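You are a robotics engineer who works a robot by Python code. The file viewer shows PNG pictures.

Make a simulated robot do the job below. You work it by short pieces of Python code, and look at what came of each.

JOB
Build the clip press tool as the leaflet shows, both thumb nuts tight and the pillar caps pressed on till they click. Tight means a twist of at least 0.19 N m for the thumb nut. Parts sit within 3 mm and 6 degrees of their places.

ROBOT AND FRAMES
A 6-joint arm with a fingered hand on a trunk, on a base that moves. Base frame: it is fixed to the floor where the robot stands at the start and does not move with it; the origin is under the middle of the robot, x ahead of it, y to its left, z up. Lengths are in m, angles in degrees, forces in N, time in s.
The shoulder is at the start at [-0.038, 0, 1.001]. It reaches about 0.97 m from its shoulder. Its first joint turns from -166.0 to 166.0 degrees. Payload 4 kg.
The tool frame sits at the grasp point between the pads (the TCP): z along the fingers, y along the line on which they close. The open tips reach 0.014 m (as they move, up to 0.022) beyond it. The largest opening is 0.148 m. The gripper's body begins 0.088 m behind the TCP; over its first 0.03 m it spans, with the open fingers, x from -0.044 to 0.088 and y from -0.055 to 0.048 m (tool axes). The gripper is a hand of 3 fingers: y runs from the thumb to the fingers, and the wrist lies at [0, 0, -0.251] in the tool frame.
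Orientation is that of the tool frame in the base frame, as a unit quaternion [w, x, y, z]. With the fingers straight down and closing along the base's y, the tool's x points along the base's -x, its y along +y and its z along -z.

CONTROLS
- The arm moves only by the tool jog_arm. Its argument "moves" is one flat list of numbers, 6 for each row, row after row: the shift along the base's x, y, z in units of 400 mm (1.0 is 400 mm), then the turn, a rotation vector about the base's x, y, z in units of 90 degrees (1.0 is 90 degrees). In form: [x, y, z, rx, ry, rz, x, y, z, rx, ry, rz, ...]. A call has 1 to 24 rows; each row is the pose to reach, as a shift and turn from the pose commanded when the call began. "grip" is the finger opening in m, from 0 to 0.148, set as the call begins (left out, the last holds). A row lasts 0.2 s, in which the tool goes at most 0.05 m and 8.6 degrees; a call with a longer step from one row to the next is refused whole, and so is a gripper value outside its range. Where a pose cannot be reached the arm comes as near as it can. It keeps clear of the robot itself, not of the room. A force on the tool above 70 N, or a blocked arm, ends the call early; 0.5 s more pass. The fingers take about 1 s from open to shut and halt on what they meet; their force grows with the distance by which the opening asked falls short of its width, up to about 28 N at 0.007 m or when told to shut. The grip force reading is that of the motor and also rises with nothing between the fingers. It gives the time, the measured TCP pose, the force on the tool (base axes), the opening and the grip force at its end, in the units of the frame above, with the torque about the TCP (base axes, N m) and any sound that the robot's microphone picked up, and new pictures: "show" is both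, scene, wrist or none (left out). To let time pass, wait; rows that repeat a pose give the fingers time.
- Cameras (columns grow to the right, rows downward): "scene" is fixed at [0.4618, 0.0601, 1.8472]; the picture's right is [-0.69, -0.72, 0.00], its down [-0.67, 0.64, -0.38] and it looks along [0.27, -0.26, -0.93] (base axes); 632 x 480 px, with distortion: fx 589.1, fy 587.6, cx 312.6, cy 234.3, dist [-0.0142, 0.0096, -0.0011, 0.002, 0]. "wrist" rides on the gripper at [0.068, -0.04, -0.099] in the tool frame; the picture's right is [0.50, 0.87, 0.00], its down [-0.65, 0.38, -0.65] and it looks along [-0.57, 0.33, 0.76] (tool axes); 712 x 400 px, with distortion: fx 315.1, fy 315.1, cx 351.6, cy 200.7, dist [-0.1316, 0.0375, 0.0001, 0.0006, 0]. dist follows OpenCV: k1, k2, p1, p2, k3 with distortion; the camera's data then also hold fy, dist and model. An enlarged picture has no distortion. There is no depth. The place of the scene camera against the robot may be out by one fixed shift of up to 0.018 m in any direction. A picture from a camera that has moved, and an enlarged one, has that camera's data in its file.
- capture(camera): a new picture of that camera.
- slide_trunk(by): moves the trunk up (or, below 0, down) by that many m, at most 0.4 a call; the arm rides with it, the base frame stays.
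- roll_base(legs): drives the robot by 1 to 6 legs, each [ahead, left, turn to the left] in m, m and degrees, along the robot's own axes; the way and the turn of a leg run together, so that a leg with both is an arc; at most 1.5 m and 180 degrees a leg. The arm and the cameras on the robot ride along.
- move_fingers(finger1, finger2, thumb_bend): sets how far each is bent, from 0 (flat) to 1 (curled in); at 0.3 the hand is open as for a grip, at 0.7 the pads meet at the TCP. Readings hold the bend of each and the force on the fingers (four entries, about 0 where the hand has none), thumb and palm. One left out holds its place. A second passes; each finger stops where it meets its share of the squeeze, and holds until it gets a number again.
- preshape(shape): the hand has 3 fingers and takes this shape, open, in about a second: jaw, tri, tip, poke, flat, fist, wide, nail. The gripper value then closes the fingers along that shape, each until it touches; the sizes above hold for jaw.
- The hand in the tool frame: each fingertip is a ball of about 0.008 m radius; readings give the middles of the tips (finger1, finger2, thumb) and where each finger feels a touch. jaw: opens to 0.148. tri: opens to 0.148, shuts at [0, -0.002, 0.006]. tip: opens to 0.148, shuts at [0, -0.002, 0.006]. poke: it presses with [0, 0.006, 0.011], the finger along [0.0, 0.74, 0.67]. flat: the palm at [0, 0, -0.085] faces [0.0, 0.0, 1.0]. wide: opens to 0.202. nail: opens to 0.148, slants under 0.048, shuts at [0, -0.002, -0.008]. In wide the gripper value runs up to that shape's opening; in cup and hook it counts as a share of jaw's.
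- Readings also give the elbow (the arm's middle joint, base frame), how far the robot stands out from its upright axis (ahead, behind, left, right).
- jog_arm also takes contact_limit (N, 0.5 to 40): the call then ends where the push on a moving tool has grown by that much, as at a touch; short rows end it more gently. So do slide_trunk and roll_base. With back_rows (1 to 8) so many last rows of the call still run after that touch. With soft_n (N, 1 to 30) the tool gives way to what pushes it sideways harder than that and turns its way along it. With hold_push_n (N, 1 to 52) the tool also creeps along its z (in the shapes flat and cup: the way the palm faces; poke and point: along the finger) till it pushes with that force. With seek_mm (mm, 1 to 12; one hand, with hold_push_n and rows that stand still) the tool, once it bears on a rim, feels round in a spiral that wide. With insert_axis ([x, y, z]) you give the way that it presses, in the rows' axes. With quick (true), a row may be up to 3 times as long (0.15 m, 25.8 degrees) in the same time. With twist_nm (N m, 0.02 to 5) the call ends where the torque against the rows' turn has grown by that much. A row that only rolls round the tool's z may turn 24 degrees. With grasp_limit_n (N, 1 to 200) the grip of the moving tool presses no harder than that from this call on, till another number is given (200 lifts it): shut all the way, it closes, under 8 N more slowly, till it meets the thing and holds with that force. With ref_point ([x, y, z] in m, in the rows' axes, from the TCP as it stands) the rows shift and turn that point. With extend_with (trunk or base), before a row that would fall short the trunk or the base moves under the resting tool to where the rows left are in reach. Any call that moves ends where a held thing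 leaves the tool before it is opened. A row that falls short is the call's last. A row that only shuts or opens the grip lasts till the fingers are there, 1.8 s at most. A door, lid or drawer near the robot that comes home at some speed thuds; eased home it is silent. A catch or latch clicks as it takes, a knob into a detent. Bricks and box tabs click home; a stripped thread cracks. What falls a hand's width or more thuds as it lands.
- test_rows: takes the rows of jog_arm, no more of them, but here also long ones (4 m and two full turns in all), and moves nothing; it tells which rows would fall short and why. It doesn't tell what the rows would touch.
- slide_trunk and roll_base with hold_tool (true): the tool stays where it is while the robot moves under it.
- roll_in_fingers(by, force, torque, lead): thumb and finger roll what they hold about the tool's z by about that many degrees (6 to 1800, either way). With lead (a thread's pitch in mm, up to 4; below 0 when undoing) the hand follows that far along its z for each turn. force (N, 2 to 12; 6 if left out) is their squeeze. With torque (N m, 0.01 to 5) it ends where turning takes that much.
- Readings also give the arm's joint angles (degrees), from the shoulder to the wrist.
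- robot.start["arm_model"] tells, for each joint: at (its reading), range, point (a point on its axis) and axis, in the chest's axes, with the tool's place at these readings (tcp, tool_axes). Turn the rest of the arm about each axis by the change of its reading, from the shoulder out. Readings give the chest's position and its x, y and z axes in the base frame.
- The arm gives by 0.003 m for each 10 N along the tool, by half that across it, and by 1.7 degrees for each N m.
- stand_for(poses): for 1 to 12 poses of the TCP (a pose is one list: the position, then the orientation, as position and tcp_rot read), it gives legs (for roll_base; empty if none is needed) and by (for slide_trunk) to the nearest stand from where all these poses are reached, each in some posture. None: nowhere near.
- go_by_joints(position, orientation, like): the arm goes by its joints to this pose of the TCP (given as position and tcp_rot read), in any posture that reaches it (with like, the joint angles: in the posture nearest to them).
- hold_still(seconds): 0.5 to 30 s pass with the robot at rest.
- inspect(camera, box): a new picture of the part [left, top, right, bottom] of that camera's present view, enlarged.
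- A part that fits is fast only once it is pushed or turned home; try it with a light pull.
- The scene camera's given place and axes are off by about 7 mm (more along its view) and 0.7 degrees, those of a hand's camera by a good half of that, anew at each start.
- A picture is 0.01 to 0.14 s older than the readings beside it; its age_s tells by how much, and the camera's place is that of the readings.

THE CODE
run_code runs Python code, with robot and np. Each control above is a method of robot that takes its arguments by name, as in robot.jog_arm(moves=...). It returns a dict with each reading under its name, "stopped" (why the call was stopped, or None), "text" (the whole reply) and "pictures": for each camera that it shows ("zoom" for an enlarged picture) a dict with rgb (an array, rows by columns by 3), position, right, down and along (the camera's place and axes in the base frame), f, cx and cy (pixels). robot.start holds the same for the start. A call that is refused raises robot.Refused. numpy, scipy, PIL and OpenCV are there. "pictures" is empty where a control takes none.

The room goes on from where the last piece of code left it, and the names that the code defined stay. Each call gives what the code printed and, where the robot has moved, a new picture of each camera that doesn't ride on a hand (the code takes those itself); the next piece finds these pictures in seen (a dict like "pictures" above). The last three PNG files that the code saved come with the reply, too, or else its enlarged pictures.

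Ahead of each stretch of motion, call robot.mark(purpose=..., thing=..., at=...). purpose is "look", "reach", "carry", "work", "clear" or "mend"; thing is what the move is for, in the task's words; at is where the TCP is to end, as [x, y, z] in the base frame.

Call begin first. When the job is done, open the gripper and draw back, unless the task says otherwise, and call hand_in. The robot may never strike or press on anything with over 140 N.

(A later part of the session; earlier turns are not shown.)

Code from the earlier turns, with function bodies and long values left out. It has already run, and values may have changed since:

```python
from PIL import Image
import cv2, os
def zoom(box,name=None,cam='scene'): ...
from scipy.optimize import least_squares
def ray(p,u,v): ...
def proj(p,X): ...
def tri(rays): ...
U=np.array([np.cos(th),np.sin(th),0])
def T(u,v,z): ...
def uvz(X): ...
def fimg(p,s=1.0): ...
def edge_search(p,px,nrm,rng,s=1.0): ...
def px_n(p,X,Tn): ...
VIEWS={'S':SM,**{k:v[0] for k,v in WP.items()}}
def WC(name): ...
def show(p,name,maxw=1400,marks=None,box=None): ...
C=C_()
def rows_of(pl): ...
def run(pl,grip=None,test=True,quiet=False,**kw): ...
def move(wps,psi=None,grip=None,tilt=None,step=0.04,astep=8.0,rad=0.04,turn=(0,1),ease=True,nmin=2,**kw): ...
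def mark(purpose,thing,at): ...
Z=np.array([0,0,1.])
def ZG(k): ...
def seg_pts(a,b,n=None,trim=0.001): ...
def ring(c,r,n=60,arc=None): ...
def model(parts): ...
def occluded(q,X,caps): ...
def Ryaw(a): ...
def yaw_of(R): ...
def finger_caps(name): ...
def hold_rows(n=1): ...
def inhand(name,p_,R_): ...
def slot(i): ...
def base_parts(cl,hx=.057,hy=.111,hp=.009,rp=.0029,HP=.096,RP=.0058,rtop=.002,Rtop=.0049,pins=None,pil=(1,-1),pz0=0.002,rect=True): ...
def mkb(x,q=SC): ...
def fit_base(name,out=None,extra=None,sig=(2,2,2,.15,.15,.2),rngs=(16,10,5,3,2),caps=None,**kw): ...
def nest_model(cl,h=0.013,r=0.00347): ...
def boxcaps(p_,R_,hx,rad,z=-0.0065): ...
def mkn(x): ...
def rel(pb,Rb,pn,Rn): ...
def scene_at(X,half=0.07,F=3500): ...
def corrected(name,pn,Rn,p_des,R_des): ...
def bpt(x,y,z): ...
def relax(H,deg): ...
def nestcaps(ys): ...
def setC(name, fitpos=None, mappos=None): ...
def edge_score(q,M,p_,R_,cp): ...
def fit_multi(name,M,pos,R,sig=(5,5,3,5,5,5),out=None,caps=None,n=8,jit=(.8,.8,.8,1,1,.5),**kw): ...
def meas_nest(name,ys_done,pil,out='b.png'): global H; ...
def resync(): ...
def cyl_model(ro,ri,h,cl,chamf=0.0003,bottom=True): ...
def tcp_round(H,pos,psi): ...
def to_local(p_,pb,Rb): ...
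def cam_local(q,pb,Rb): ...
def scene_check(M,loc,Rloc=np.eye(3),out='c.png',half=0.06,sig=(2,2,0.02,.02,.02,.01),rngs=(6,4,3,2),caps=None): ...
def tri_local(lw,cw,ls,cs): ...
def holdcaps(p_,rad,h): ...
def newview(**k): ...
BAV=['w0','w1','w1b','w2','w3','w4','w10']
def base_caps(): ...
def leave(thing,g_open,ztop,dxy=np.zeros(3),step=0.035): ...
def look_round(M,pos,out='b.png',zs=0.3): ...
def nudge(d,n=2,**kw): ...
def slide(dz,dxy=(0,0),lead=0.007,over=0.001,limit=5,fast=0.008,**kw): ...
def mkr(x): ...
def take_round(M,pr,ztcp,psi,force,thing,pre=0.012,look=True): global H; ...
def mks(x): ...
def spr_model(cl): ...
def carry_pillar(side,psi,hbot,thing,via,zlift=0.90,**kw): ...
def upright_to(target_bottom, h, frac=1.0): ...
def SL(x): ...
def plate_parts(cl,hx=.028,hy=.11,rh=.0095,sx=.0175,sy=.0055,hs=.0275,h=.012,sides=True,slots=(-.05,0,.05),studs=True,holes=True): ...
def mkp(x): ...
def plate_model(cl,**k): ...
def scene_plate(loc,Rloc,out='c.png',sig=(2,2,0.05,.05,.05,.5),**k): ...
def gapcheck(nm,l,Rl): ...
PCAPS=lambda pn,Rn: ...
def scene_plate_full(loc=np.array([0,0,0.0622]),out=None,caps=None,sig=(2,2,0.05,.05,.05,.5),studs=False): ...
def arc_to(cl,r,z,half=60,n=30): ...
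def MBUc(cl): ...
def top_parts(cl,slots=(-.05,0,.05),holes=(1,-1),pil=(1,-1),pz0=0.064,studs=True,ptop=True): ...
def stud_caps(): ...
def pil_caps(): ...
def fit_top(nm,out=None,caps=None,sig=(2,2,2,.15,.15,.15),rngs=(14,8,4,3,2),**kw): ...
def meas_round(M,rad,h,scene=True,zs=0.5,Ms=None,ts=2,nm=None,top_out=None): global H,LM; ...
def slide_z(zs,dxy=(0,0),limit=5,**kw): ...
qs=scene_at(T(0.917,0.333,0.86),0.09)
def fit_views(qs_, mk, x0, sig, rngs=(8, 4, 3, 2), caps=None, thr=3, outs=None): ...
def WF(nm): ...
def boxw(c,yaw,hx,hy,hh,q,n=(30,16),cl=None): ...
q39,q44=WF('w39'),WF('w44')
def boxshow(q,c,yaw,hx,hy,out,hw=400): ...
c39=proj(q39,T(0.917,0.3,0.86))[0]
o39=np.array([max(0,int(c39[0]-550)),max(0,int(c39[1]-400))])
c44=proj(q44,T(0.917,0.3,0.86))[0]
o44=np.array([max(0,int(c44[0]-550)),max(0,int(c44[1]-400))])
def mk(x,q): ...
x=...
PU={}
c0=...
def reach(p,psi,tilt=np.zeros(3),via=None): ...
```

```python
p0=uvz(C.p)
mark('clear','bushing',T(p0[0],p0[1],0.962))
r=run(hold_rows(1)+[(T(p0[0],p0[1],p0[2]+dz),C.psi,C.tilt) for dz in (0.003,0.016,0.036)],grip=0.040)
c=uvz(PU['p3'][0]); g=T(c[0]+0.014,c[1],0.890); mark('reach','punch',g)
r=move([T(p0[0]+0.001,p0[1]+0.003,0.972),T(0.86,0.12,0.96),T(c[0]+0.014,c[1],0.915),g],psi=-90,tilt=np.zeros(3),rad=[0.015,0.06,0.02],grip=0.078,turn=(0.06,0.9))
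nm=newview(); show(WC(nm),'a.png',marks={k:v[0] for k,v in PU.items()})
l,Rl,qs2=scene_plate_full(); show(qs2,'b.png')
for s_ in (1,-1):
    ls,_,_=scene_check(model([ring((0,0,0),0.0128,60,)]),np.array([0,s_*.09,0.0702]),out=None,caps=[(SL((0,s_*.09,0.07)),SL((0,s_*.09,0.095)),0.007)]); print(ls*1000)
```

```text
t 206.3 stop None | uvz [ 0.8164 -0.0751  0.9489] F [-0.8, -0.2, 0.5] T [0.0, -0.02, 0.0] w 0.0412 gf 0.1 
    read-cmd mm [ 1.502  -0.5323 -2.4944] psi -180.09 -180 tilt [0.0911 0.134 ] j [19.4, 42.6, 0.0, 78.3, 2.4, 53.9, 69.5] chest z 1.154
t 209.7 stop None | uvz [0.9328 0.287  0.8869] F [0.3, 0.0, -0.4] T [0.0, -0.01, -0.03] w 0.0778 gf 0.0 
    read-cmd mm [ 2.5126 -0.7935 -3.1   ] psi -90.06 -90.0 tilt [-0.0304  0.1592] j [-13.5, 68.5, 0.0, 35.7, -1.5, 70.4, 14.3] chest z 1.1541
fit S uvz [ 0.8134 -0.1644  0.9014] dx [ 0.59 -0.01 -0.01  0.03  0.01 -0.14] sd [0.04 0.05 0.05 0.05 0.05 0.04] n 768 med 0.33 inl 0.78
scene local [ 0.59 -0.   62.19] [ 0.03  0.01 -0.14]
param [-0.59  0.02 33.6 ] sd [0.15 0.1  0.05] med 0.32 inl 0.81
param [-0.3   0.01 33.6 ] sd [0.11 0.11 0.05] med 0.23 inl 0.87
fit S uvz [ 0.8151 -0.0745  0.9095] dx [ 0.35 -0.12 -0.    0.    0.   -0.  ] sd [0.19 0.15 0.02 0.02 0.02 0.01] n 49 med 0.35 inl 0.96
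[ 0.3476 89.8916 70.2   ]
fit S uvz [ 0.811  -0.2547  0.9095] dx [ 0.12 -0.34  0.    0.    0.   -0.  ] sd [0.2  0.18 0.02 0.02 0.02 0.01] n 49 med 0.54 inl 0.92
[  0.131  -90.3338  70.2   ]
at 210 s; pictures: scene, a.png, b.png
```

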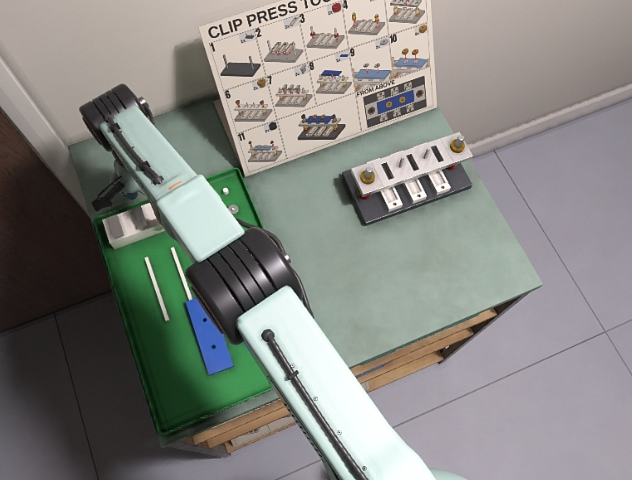

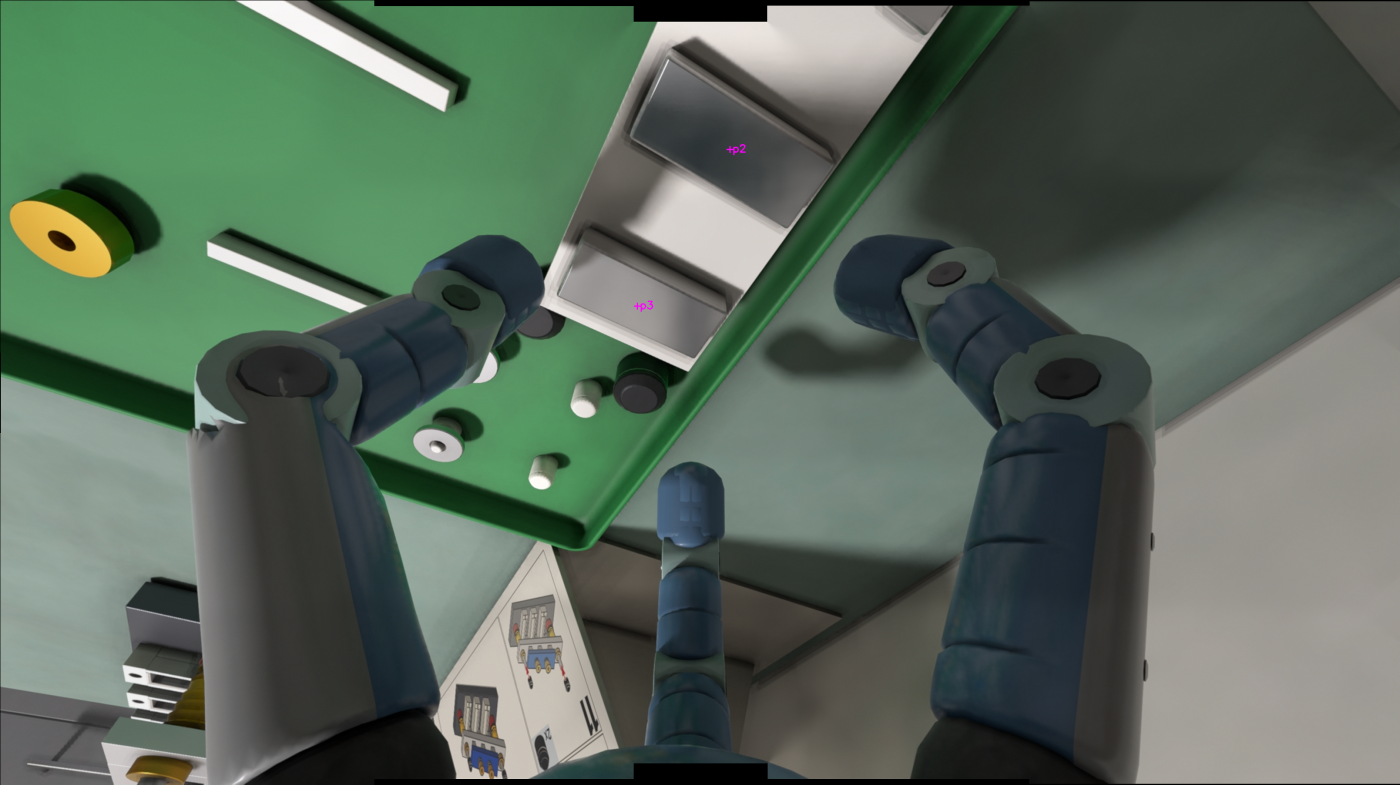

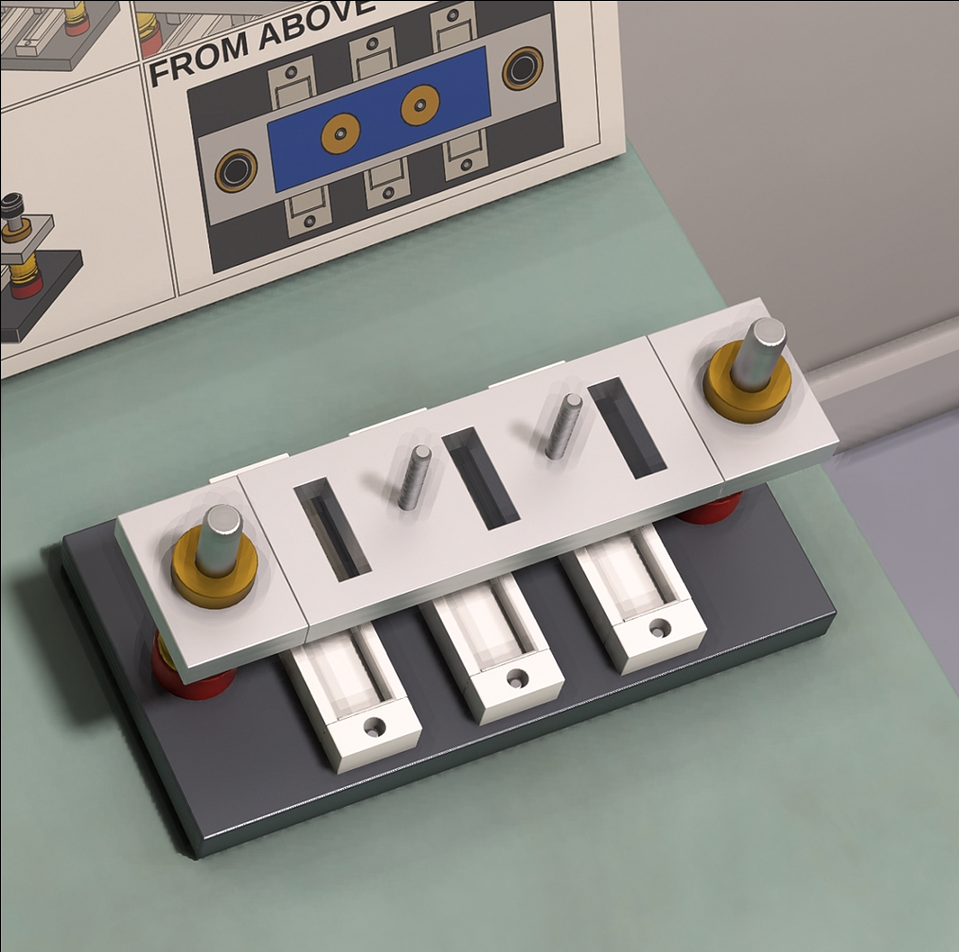

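```python
KEEP65=nm; BAV.append(nm) if isinstance(BAV,list) else BAV.add(nm)
PHX,PHY,PHH=0.02055,0.00875,0.0091
def punch_parts(cl,c=(0,0),low=True,hx=None,hy=None):
    hx=hx or PHX; hy=hy or PHY
    cs=[(hx,hy),(-hx,hy),(-hx,-hy),(hx,-hy)]; d=cl-np.r_[c,0]; vis=[d[1]>0.03,d[0]<-0.04,d[1]<-0.03,d[0]>0.04]; parts=[]
    for i in range(4):
        a,b=np.add(cs[i],c),np.add(cs[(i+1)%4],c); n=(36,16)[i%2]; parts.append(seg_pts((*a,0),(*b,0),n))
        if vis[i] and low: parts.append(seg_pts((*a,-PHH),(*b,-PHH),n))
    return parts
q=WC(nm); c3=PU['p3'][0]; cl=Ryaw(0).T@(q['position']-c3)
pA,RA=fit_multi(nm,model(punch_parts(cl)+punch_parts(cl,(0,0.045))),c3,Ryaw(0),sig=(3,3,2,.2,.2,1),out='a.png',jit=(1,1,.5,0,0,.3))
p3,R3=fit_multi(nm,model(punch_parts(cl)),pA,RA,sig=(1,1,.1,.05,.05,1),out='b.png',jit=(.3,.3,0,0,0,.3)); inhand(nm,p3,R3); print(yaw_of(R3)); setC(nm)
```

```text
score 0.74 fit w65 uvz [0.9175 0.2898 0.8669] dx [-0.    0.    0.01  0.02  0.02  0.  ] sd [0.04 0.04 0.09 0.13 0.16 0.06] n 244 med 0.32 inl 0.72
score 0.81 fit w65 uvz [0.9175 0.2897 0.8668] dx [ 0.   -0.01 -0.02  0.01  0.    0.01] sd [0.05 0.07 0.09 0.05 0.05 0.16] n 140 med 0.36 inl 0.78
in hand mm [  2.6616 -15.2571  19.1474] axis z in tool [-0.082  -0.1011] yaw 89.54
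0.36108963073341876
setC [0.9328 0.2871 0.8859] was off mm [ 2.5178 -0.7645 -4.0611] psi -90.1 tilt [-0.0403  0.1678]
at 210 s; pictures: a.png, b.png
```

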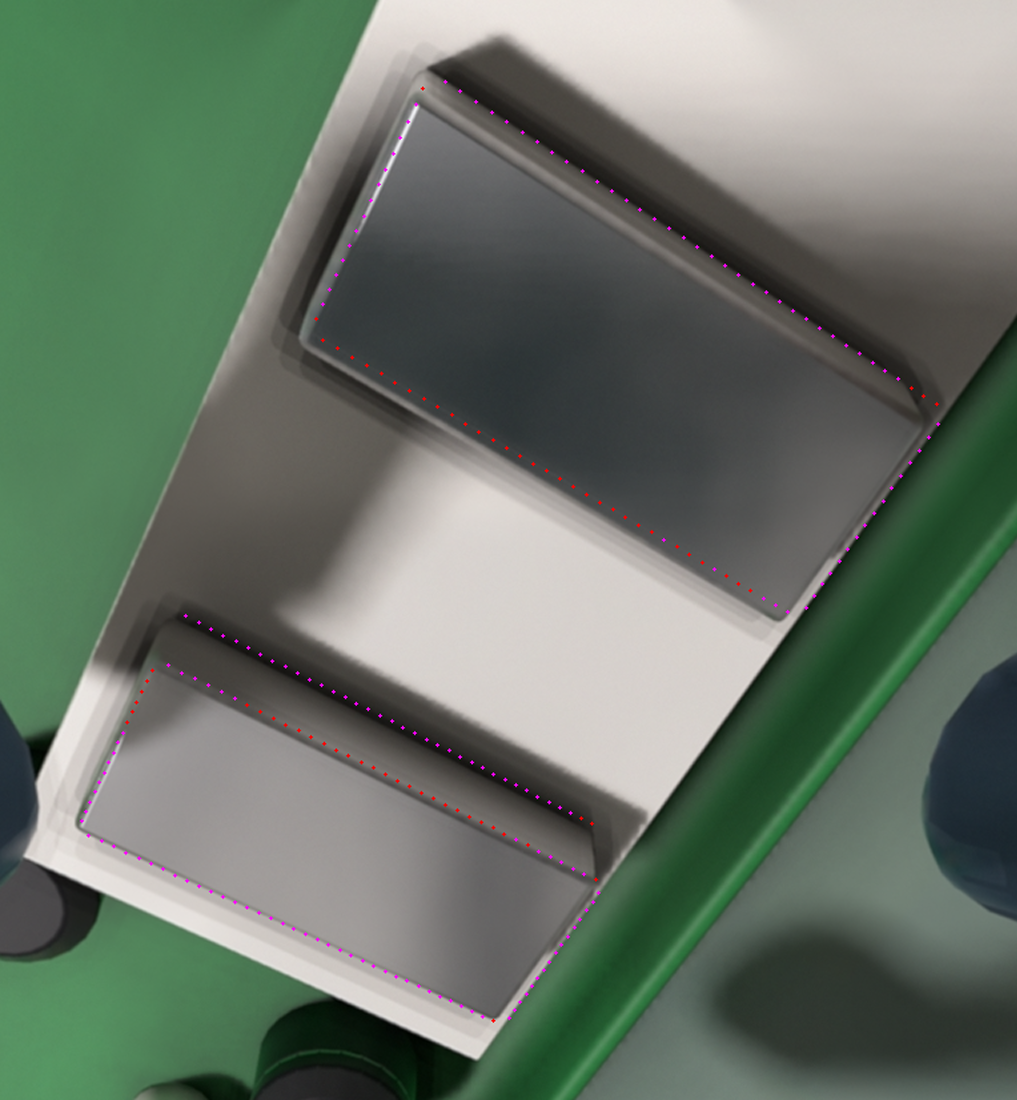

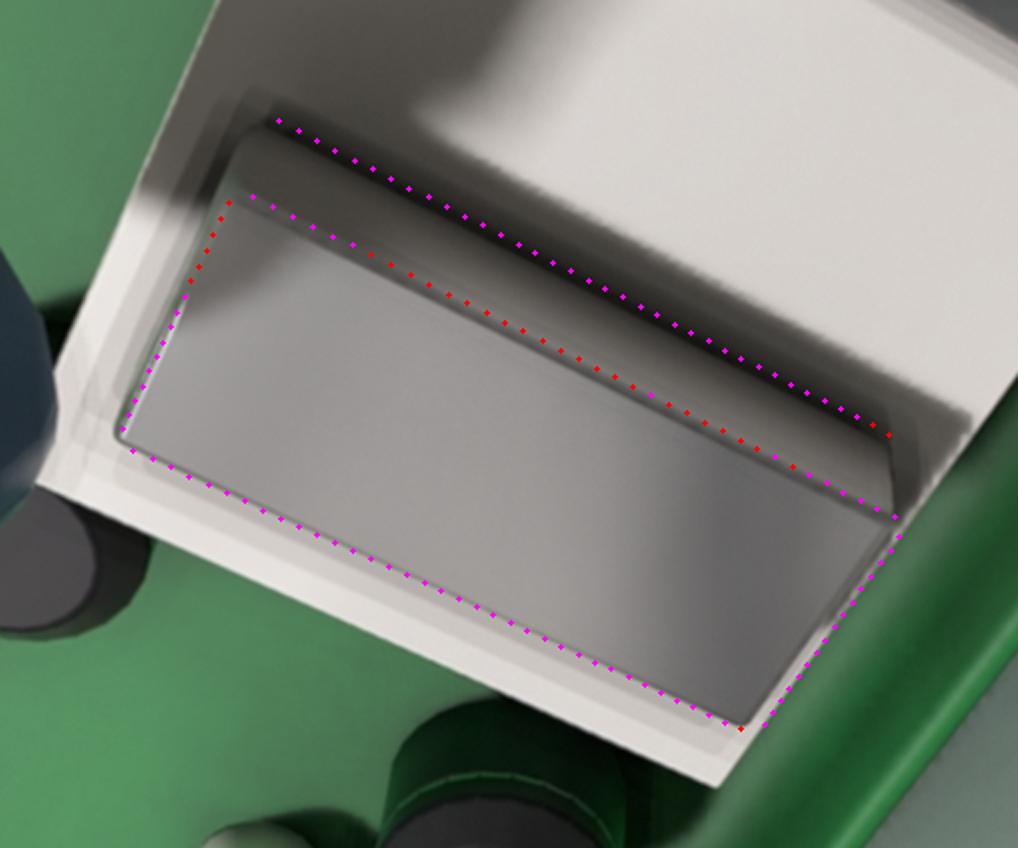

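```python
def rbox_sil(cl,hx,hy,z0,z1,rr,c=(0,0),vis0=None,n=(36,16,6),low=True,top=True,vert=True):
    # silhouette of a box with rounded edges; vis0: camera that decides which edges are silhouettes
    parts=[]; cc=np.r_[c,(z0+z1)/2]; hs=np.array([hx,hy,(z1-z0)/2]); v0=cl if vis0 is None else vis0
    for ax in range(3):
        if ax==2 and not vert: continue
        a,b=[i for i in range(3) if i!=ax]
        for sa in (1,-1):
            for sb in (1,-1):
                if ax<2 and ((sb<0 and not low) or (sb>0 and not top)): continue
                nom=np.array([0.021,0.009,hs[2]]) if vis0 is not None else hs
                fa=sa*(v0[a]-cc[a])>nom[a]; fb=sb*(v0[b]-cc[b])>nom[b]
                if fa==fb: continue
                m=cc.copy(); m[a]+=sa*(hs[a]-rr); m[b]+=sb*(hs[b]-rr); t=np.eye(3)[ax]
                nn=np.cross(t,cl-m); nn/=np.linalg.norm(nn); o=np.zeros(3); o[a]=sa; o[b]=sb
                if nn@o<0: nn=-nn
                m=m+rr*nn; parts.append(seg_pts(m-t*hs[ax],m+t*hs[ax],n[ax],trim=0.0015))
    return parts
q=WF(nm); cl0=Ryaw(0).T@(q['position']-c3)
def mk(x,q):
    c=c3+T(*x[:3])*1e-3; R_=Ryaw(x[3]); cl=R_.T@(q['position']-c)
    M=model(rbox_sil(cl,x[4]*1e-3,x[5]*1e-3,-0.008,0,0.0006,vis0=cl0,low=False)+rbox_sil(cl,x[4]*1e-3,x[5]*1e-3,-0.008,0,0.0006,c=(0,0.045),vis0=cl0,low=False))
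    return c+M[0]@R_.T,M[1]@R_.T
show(q,'b.png',box=(980,80,1560,700))
im=q['rgb'][380:680,980:1380]; Image.fromarray(cv2.resize(np.clip(im.astype(float)*1.4,0,255).astype(np.uint8),None,fx=3,fy=3,interpolation=cv2.INTER_CUBIC)).save('c.png')
im=q['rgb'][60:440,1120:1540]; Image.fromarray(cv2.resize(np.clip(im.astype(float)*1.6,0,255).astype(np.uint8),None,fx=3,fy=3,interpolation=cv2.INTER_CUBIC)).save('a.png')
```

```text
at 210 s; pictures: b.png, c.png, a.png
```

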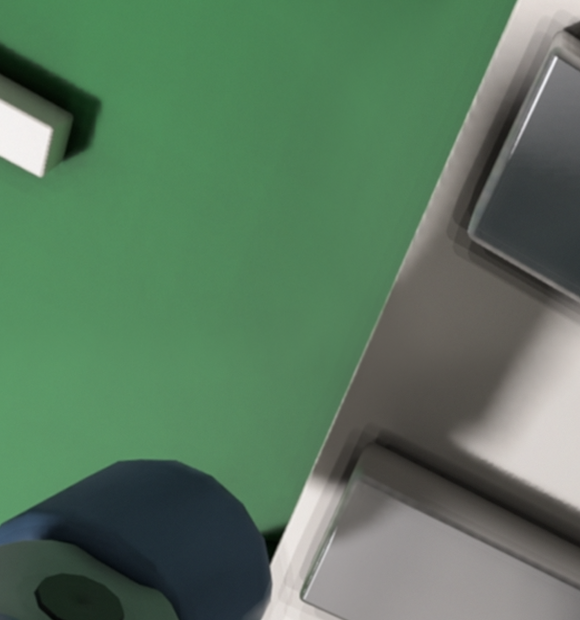

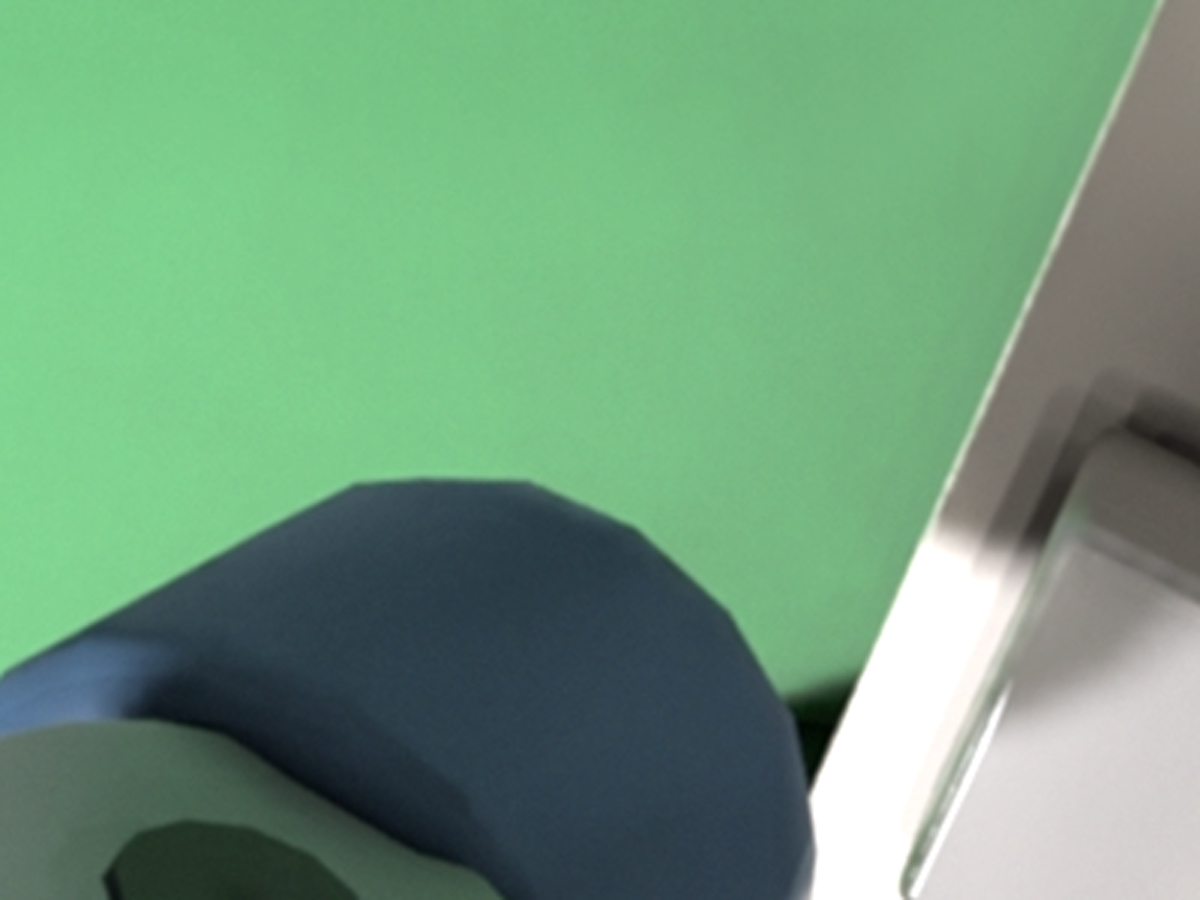

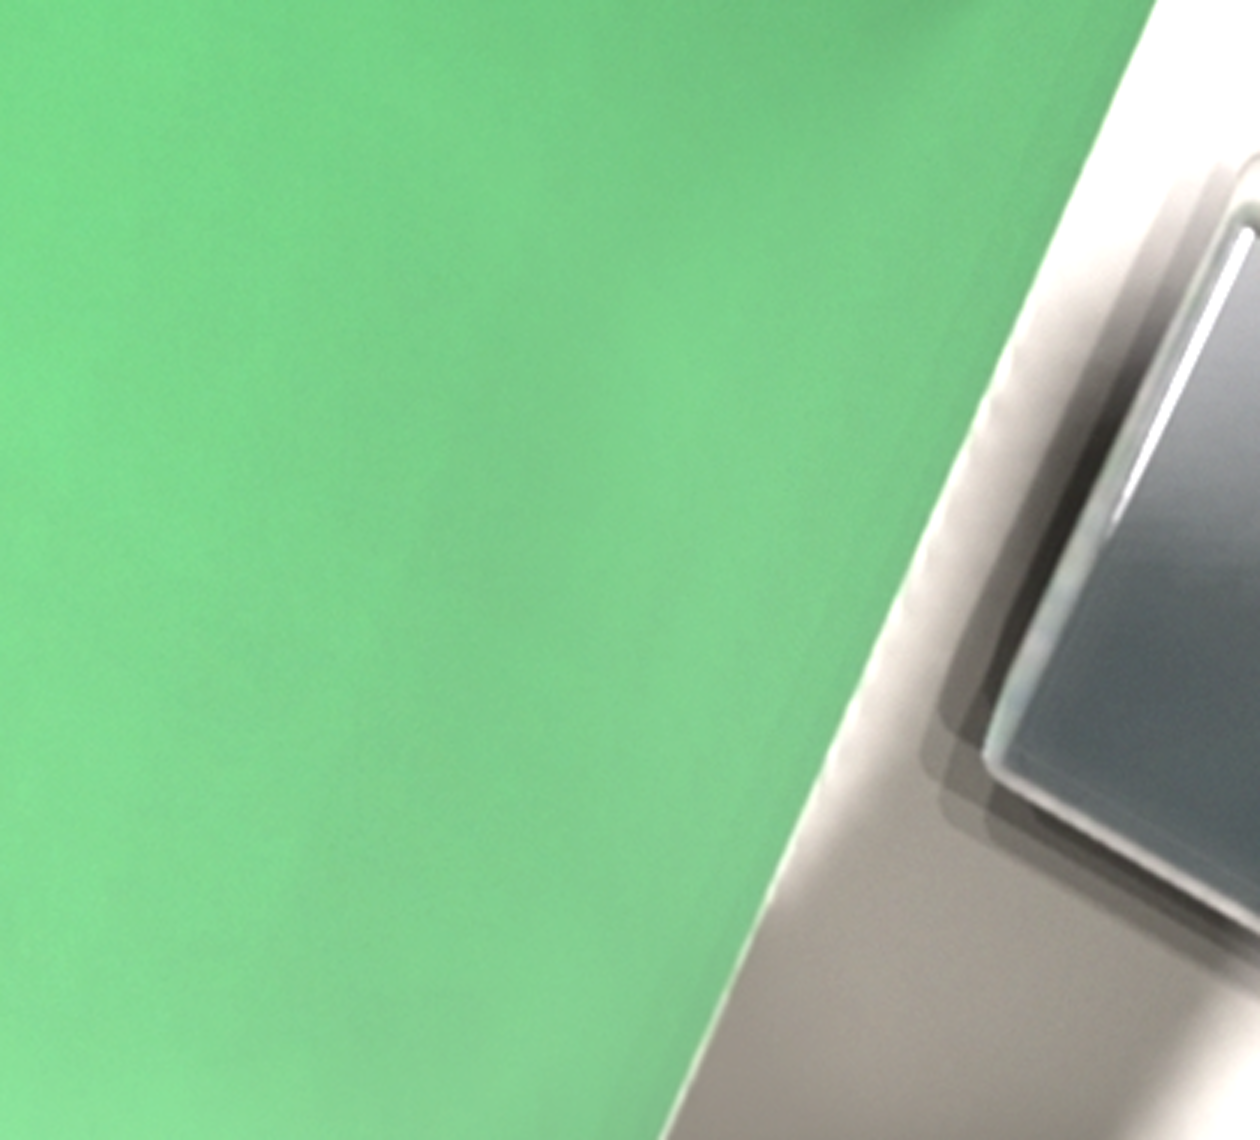

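```python
def mk(x,q):
    c=c3+T(*x[:3])*1e-3; R_=Ryaw(x[3]); cl=R_.T@(q['position']-c)
    M=model(rbox_sil(cl,x[4]*1e-3,x[5]*1e-3,-x[6]*1e-3,0,0.0008,vis0=cl0)+rbox_sil(cl,x[4]*1e-3,x[5]*1e-3,-x[6]*1e-3,0,0.0008,c=(x[7]*1e-3,0.045),vis0=cl0))
    return c+M[0]@R_.T,M[1]@R_.T
x=fit_views([q],mk,[1.2,1.3,0.6,0.3,21,9,8,0],[2,2,2,1,.5,.5,.5,.3],rngs=(5,4,3,2),caps=[finger_caps(nm)],outs=['a.png'])
x=fit_views([q],mk,[1.2,1.3,0.6,0.3,21,9,8,0],[2,2,2,1,.01,.01,.01,.3],rngs=(5,4,3,2),caps=[finger_caps(nm)],outs=['b.png'])
```

```text
param [ 1.35  1.07 -0.13  0.34 21.19  9.26  7.53 -0.04] sd [0.05 0.07 0.16 0.12 0.04 0.06 0.25 0.1 ] inl [0.84]
param [ 1.17  1.45  0.8   0.5  21.    9.    8.    0.06] sd [0.04 0.06 0.11 0.13 0.01 0.01 0.01 0.11] inl [0.74]
at 210 s; pictures: a.png, b.png
```

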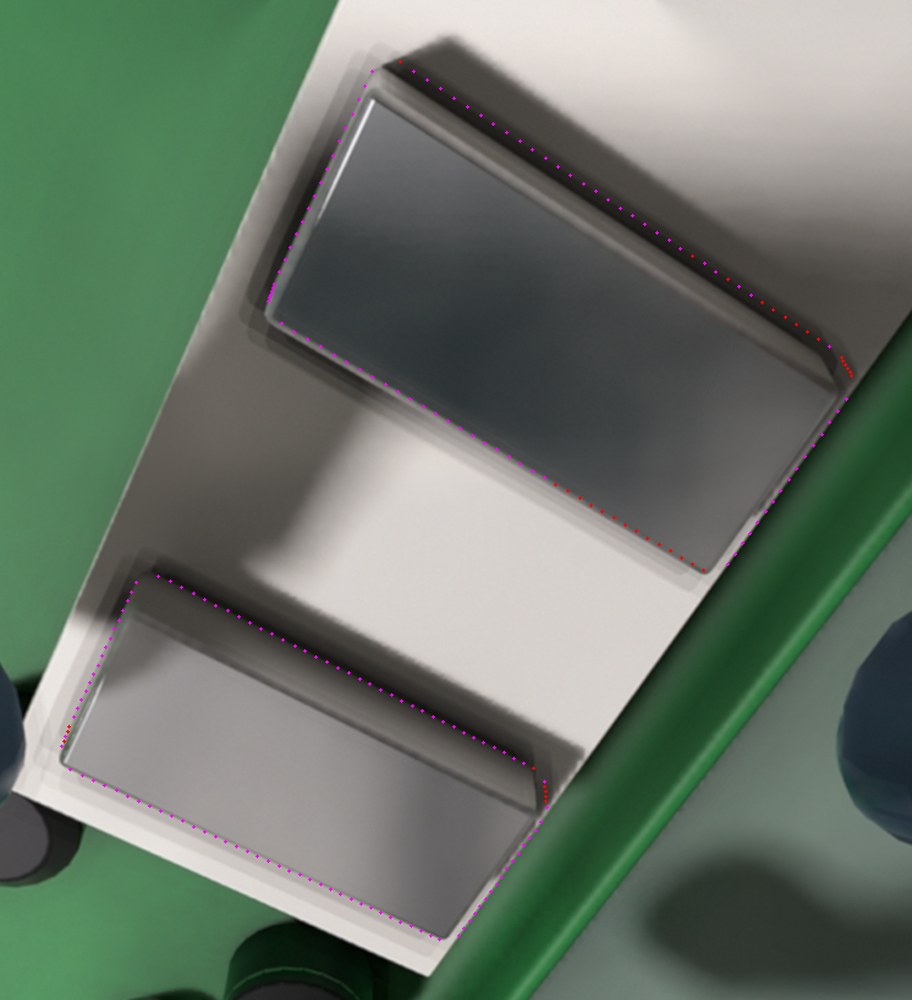

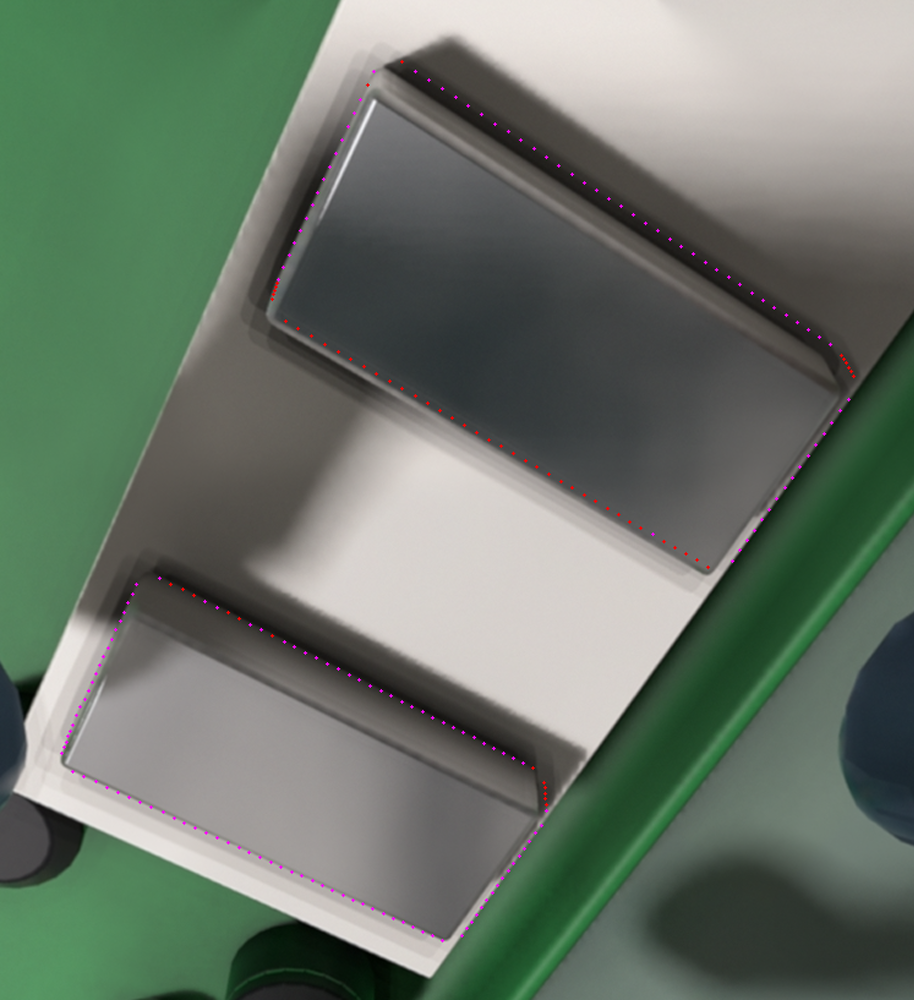

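```python
for a,b,s in [((945,333),(505,563),(487,152)),((862,692),(263,457),(533,289))]:
    X,e=tri([ray(q39,*(o39+a)),ray(q44,*(o44+b)),ray(qs,*s)]); print('block top',uvz(X),np.round(np.array(e)*1000,1))
X,e=tri([ray(q39,*(o39+(962,568))),ray(q44,*(o44+(234,318))),ray(qs,554,326)]); print('block foot',uvz(X),np.round(np.array(e)*1000,1))
for K,f in (('w39','a.png'),('w44','b.png')):
    qq=WC(K); cc=proj(qq,c3)[0].astype(int); h=300 if K=='w39' else 230
    im=qq['rgb'][max(0,cc[1]-h):cc[1]+h,cc[0]-h:cc[0]+h]; Image.fromarray(cv2.resize(np.clip(im.astype(float)*1.5,0,255).astype(np.uint8),None,fx=600/h,fy=600/h,interpolation=cv2.INTER_CUBIC)).save(f)
z=zoom([276,72,302,92],'c.png')
```

```text
block top [0.9416 0.2679 0.8561] [0.1 0.5 0.6]
block top [0.8917 0.2681 0.8563] [0.4 1.  1.1]
block foot [0.892  0.2677 0.8245] [0.2 0.3 0.4]
at 210 s; pictures: a.png, b.png, c.png
```

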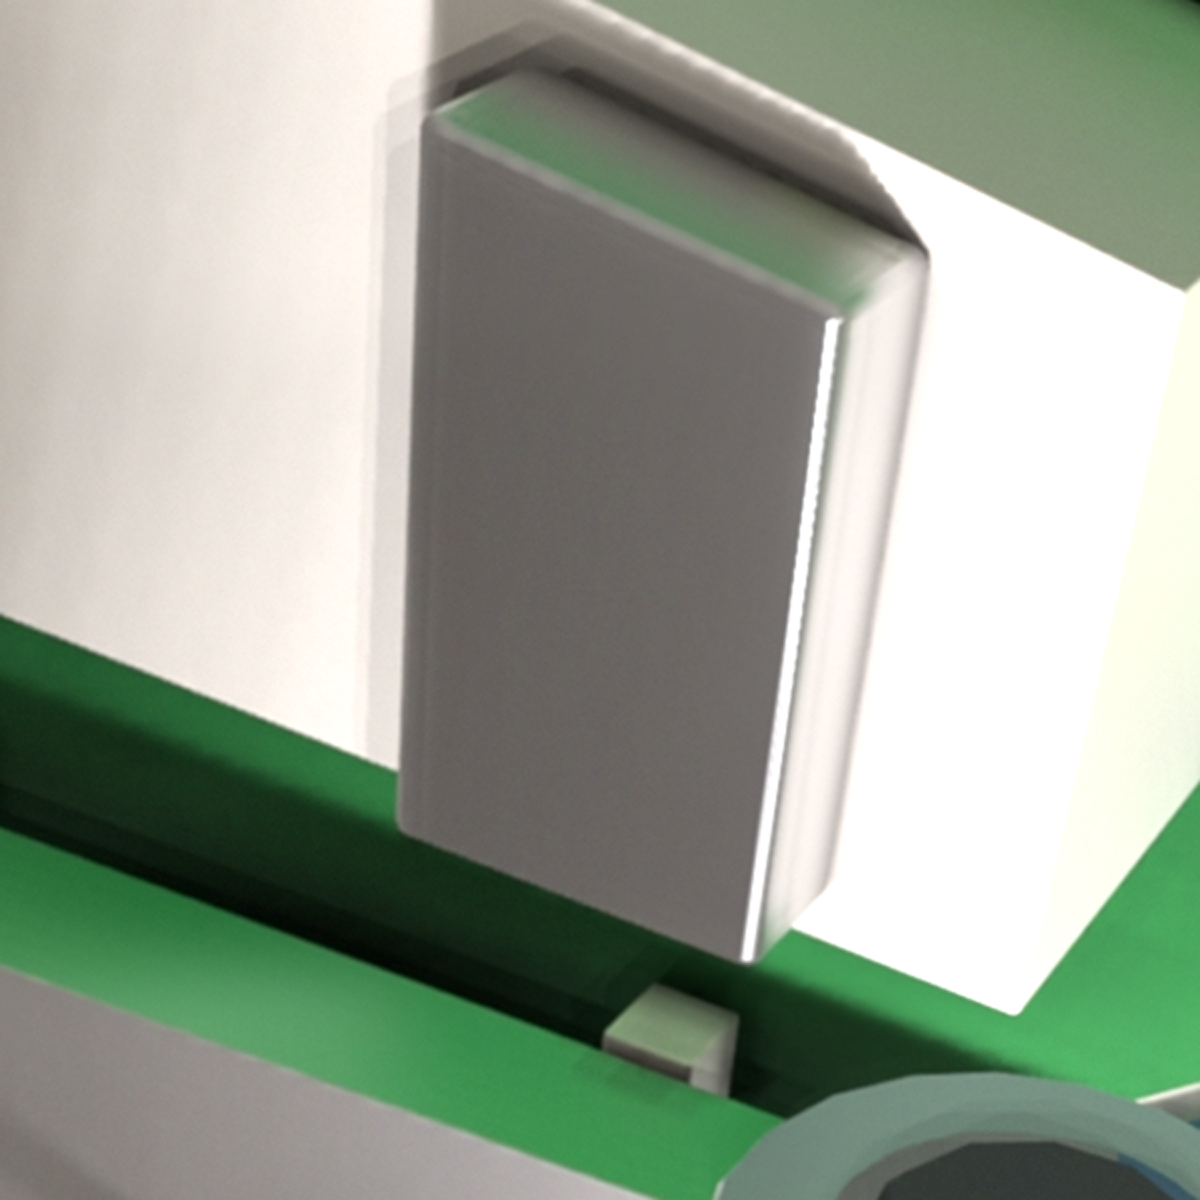

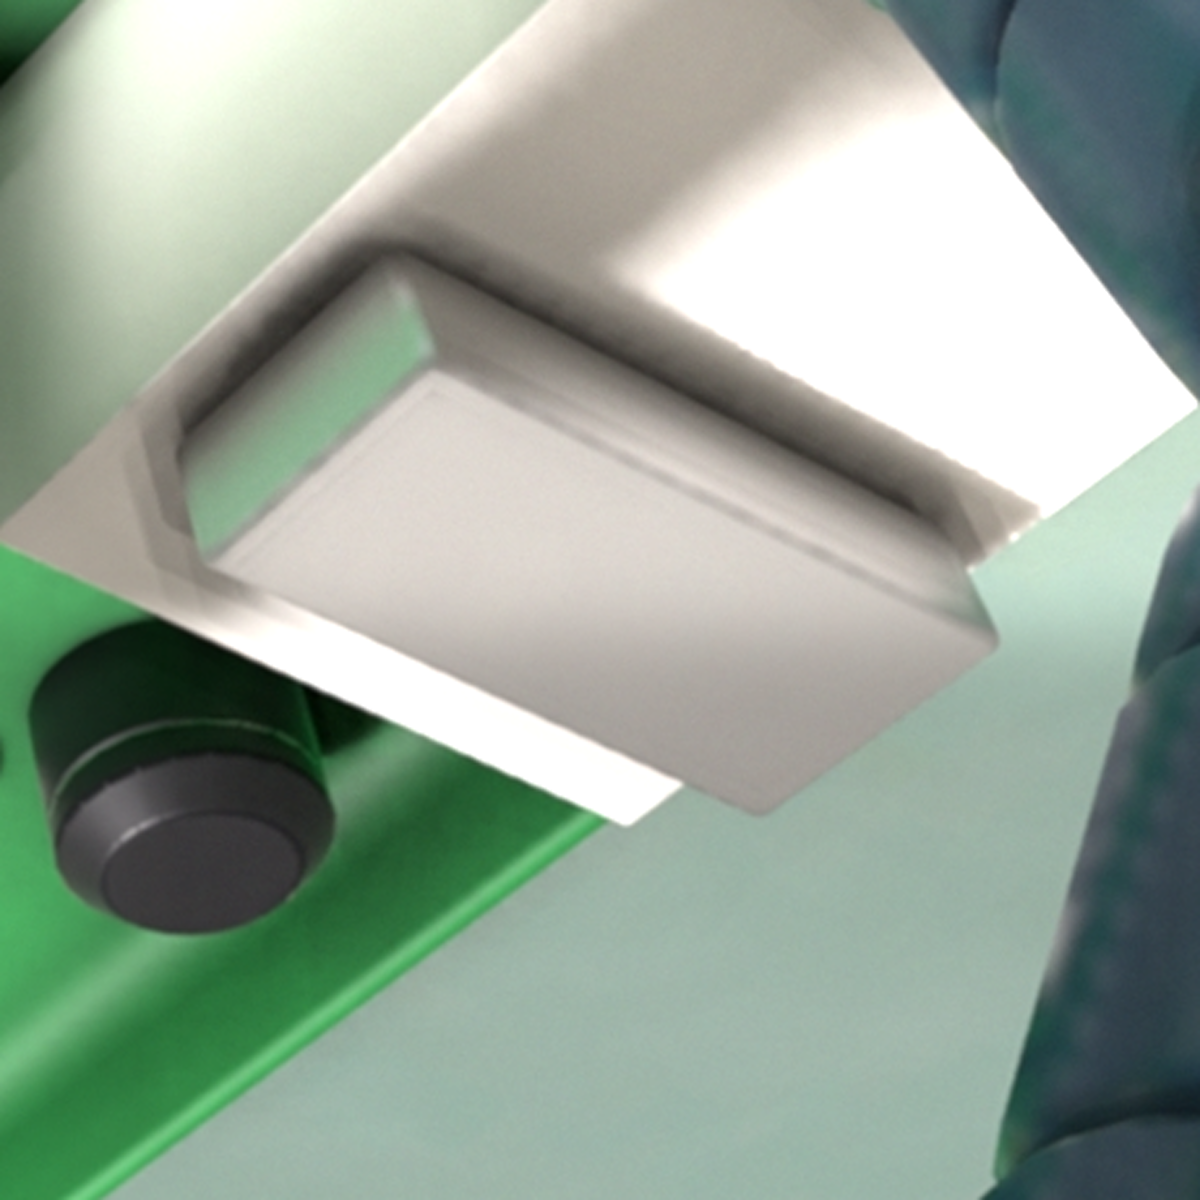

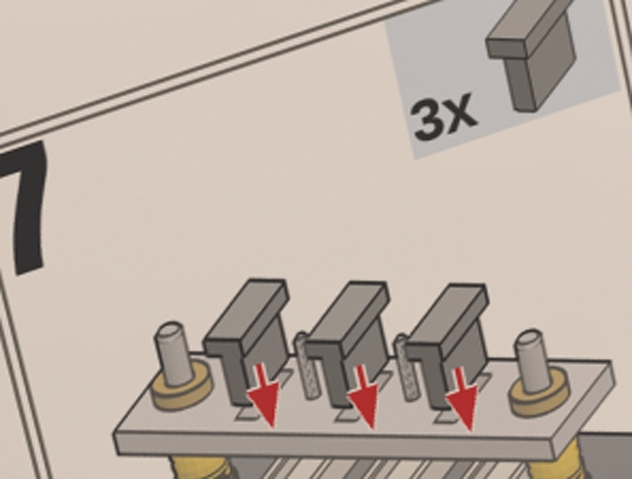

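```python
BLK=T(0.91665,0.333,0.8562)
def blk_model(hy=0.065): return model([seg_pts((0.025,-hy,0),(0.025,hy,0),90),seg_pts((-0.025,-hy,0),(-0.025,hy,0),90),seg_pts((-0.025,-hy,0),(0.025,-hy,0),40),seg_pts((-0.025,hy,0),(0.025,hy,0),40)])
def head_caps(ks): return [(PU[k][0]+T(-0.014,0,-0.004),PU[k][0]+T(0.014,0,-0.004),0.0115) for k in ks]
def fit_blk(nm,ks,out=None,p0=None):
    return fit_multi(nm,blk_model(),BLK if p0 is None else p0,Ryaw(0),sig=(3,3,2,.15,.15,.3),out=out,jit=(1,1,.5,0,0,0),caps=head_caps(ks),n=6)
pk,Rk=fit_blk(nm,['p1','p2','p3'],'a.png'); print(uvz(pk-BLK)*1000,yaw_of(Rk))
for K in ('w39','w44'):
    a_,b_=fit_blk(K,['p1','p2','p3']); print(uvz(a_-BLK)*1000,yaw_of(b_))
# head relative to the block, from three views each tied to the block
def tied(K):
    a_,b_=fit_blk(K,['p1','p2','p3']); q=WF(K); q['position']=q['position']-(a_-BLK); return q
qq=[tied(K) for K in ('w39','w44',nm)]
def mk(x,q):
    c=T(0.9166,0.288,0.8652)+T(*x[:3])*1e-3; R_=Ryaw(x[3]); cl=R_.T@(q['position']-c)
    M=model(rbox_sil(cl,x[4]*1e-3,x[5]*1e-3,-0.008,0,0.0007,vis0=Ryaw(0).T@(q['position']-c3),low=False,vert=False))
    return c+M[0]@R_.T,M[1]@R_.T
x=fit_views(qq,mk,[0,0,0,0,20.8,9],[1,1,1,1,.5,.5],rngs=(4,3,2),caps=[finger_caps(K) for K in ('w39','w44',nm)],outs=['b.png',None,'c.png'])
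```

```text
score 0.98 fit w65 uvz [0.9171 0.3331 0.8553] dx [ 0.    0.01 -0.01 -0.02 -0.01  0.01] sd [0.06 0.18 0.18 0.14 0.14 0.07] n 114 med 0.15 inl 1.0
[ 0.4152  0.1059 -0.9399] 0.36717981282192774
score 0.96 fit w39 uvz [0.9166 0.3328 0.8563] dx [-0.01 -0.    0.   -0.01 -0.    0.02] sd [0.23 0.09 0.31 0.12 0.14 0.09] n 103 med 0.16 inl 0.96
[-0.0846 -0.1788  0.1381] 0.1973479209986648
score 0.83 fit w44 uvz [0.9156 0.3332 0.8573] dx [-0.03 -0.01  0.02  0.03  0.03  0.03] sd [0.09 0.05 0.08 0.1  0.1  0.07] n 165 med 0.18 inl 0.83
[-1.0805  0.2427  1.0675] 0.3534940028008508
score 0.96 fit w39 uvz [0.9166 0.3328 0.8563] dx [-0.01 -0.    0.   -0.01 -0.    0.02] sd [0.23 0.09 0.31 0.12 0.14 0.09] n 103 med 0.16 inl 0.96
score 0.83 fit w44 uvz [0.9156 0.3332 0.8573] dx [-0.03 -0.01  0.02  0.03  0.03  0.03] sd [0.09 0.05 0.08 0.1  0.1  0.07] n 165 med 0.18 inl 0.83
score 0.98 fit w65 uvz [0.9171 0.3331 0.8553] dx [ 0.    0.01 -0.01 -0.02 -0.01  0.01] sd [0.06 0.18 0.18 0.14 0.14 0.07] n 114 med 0.15 inl 1.0
param [ 0.25 -0.03  0.05  0.25 21.12  9.02] sd [0.15 0.05 0.47 0.13 0.32 0.29] inl [0.94, 0.97, 0.77]
at 210 s; pictures: a.png, b.png, c.png
```

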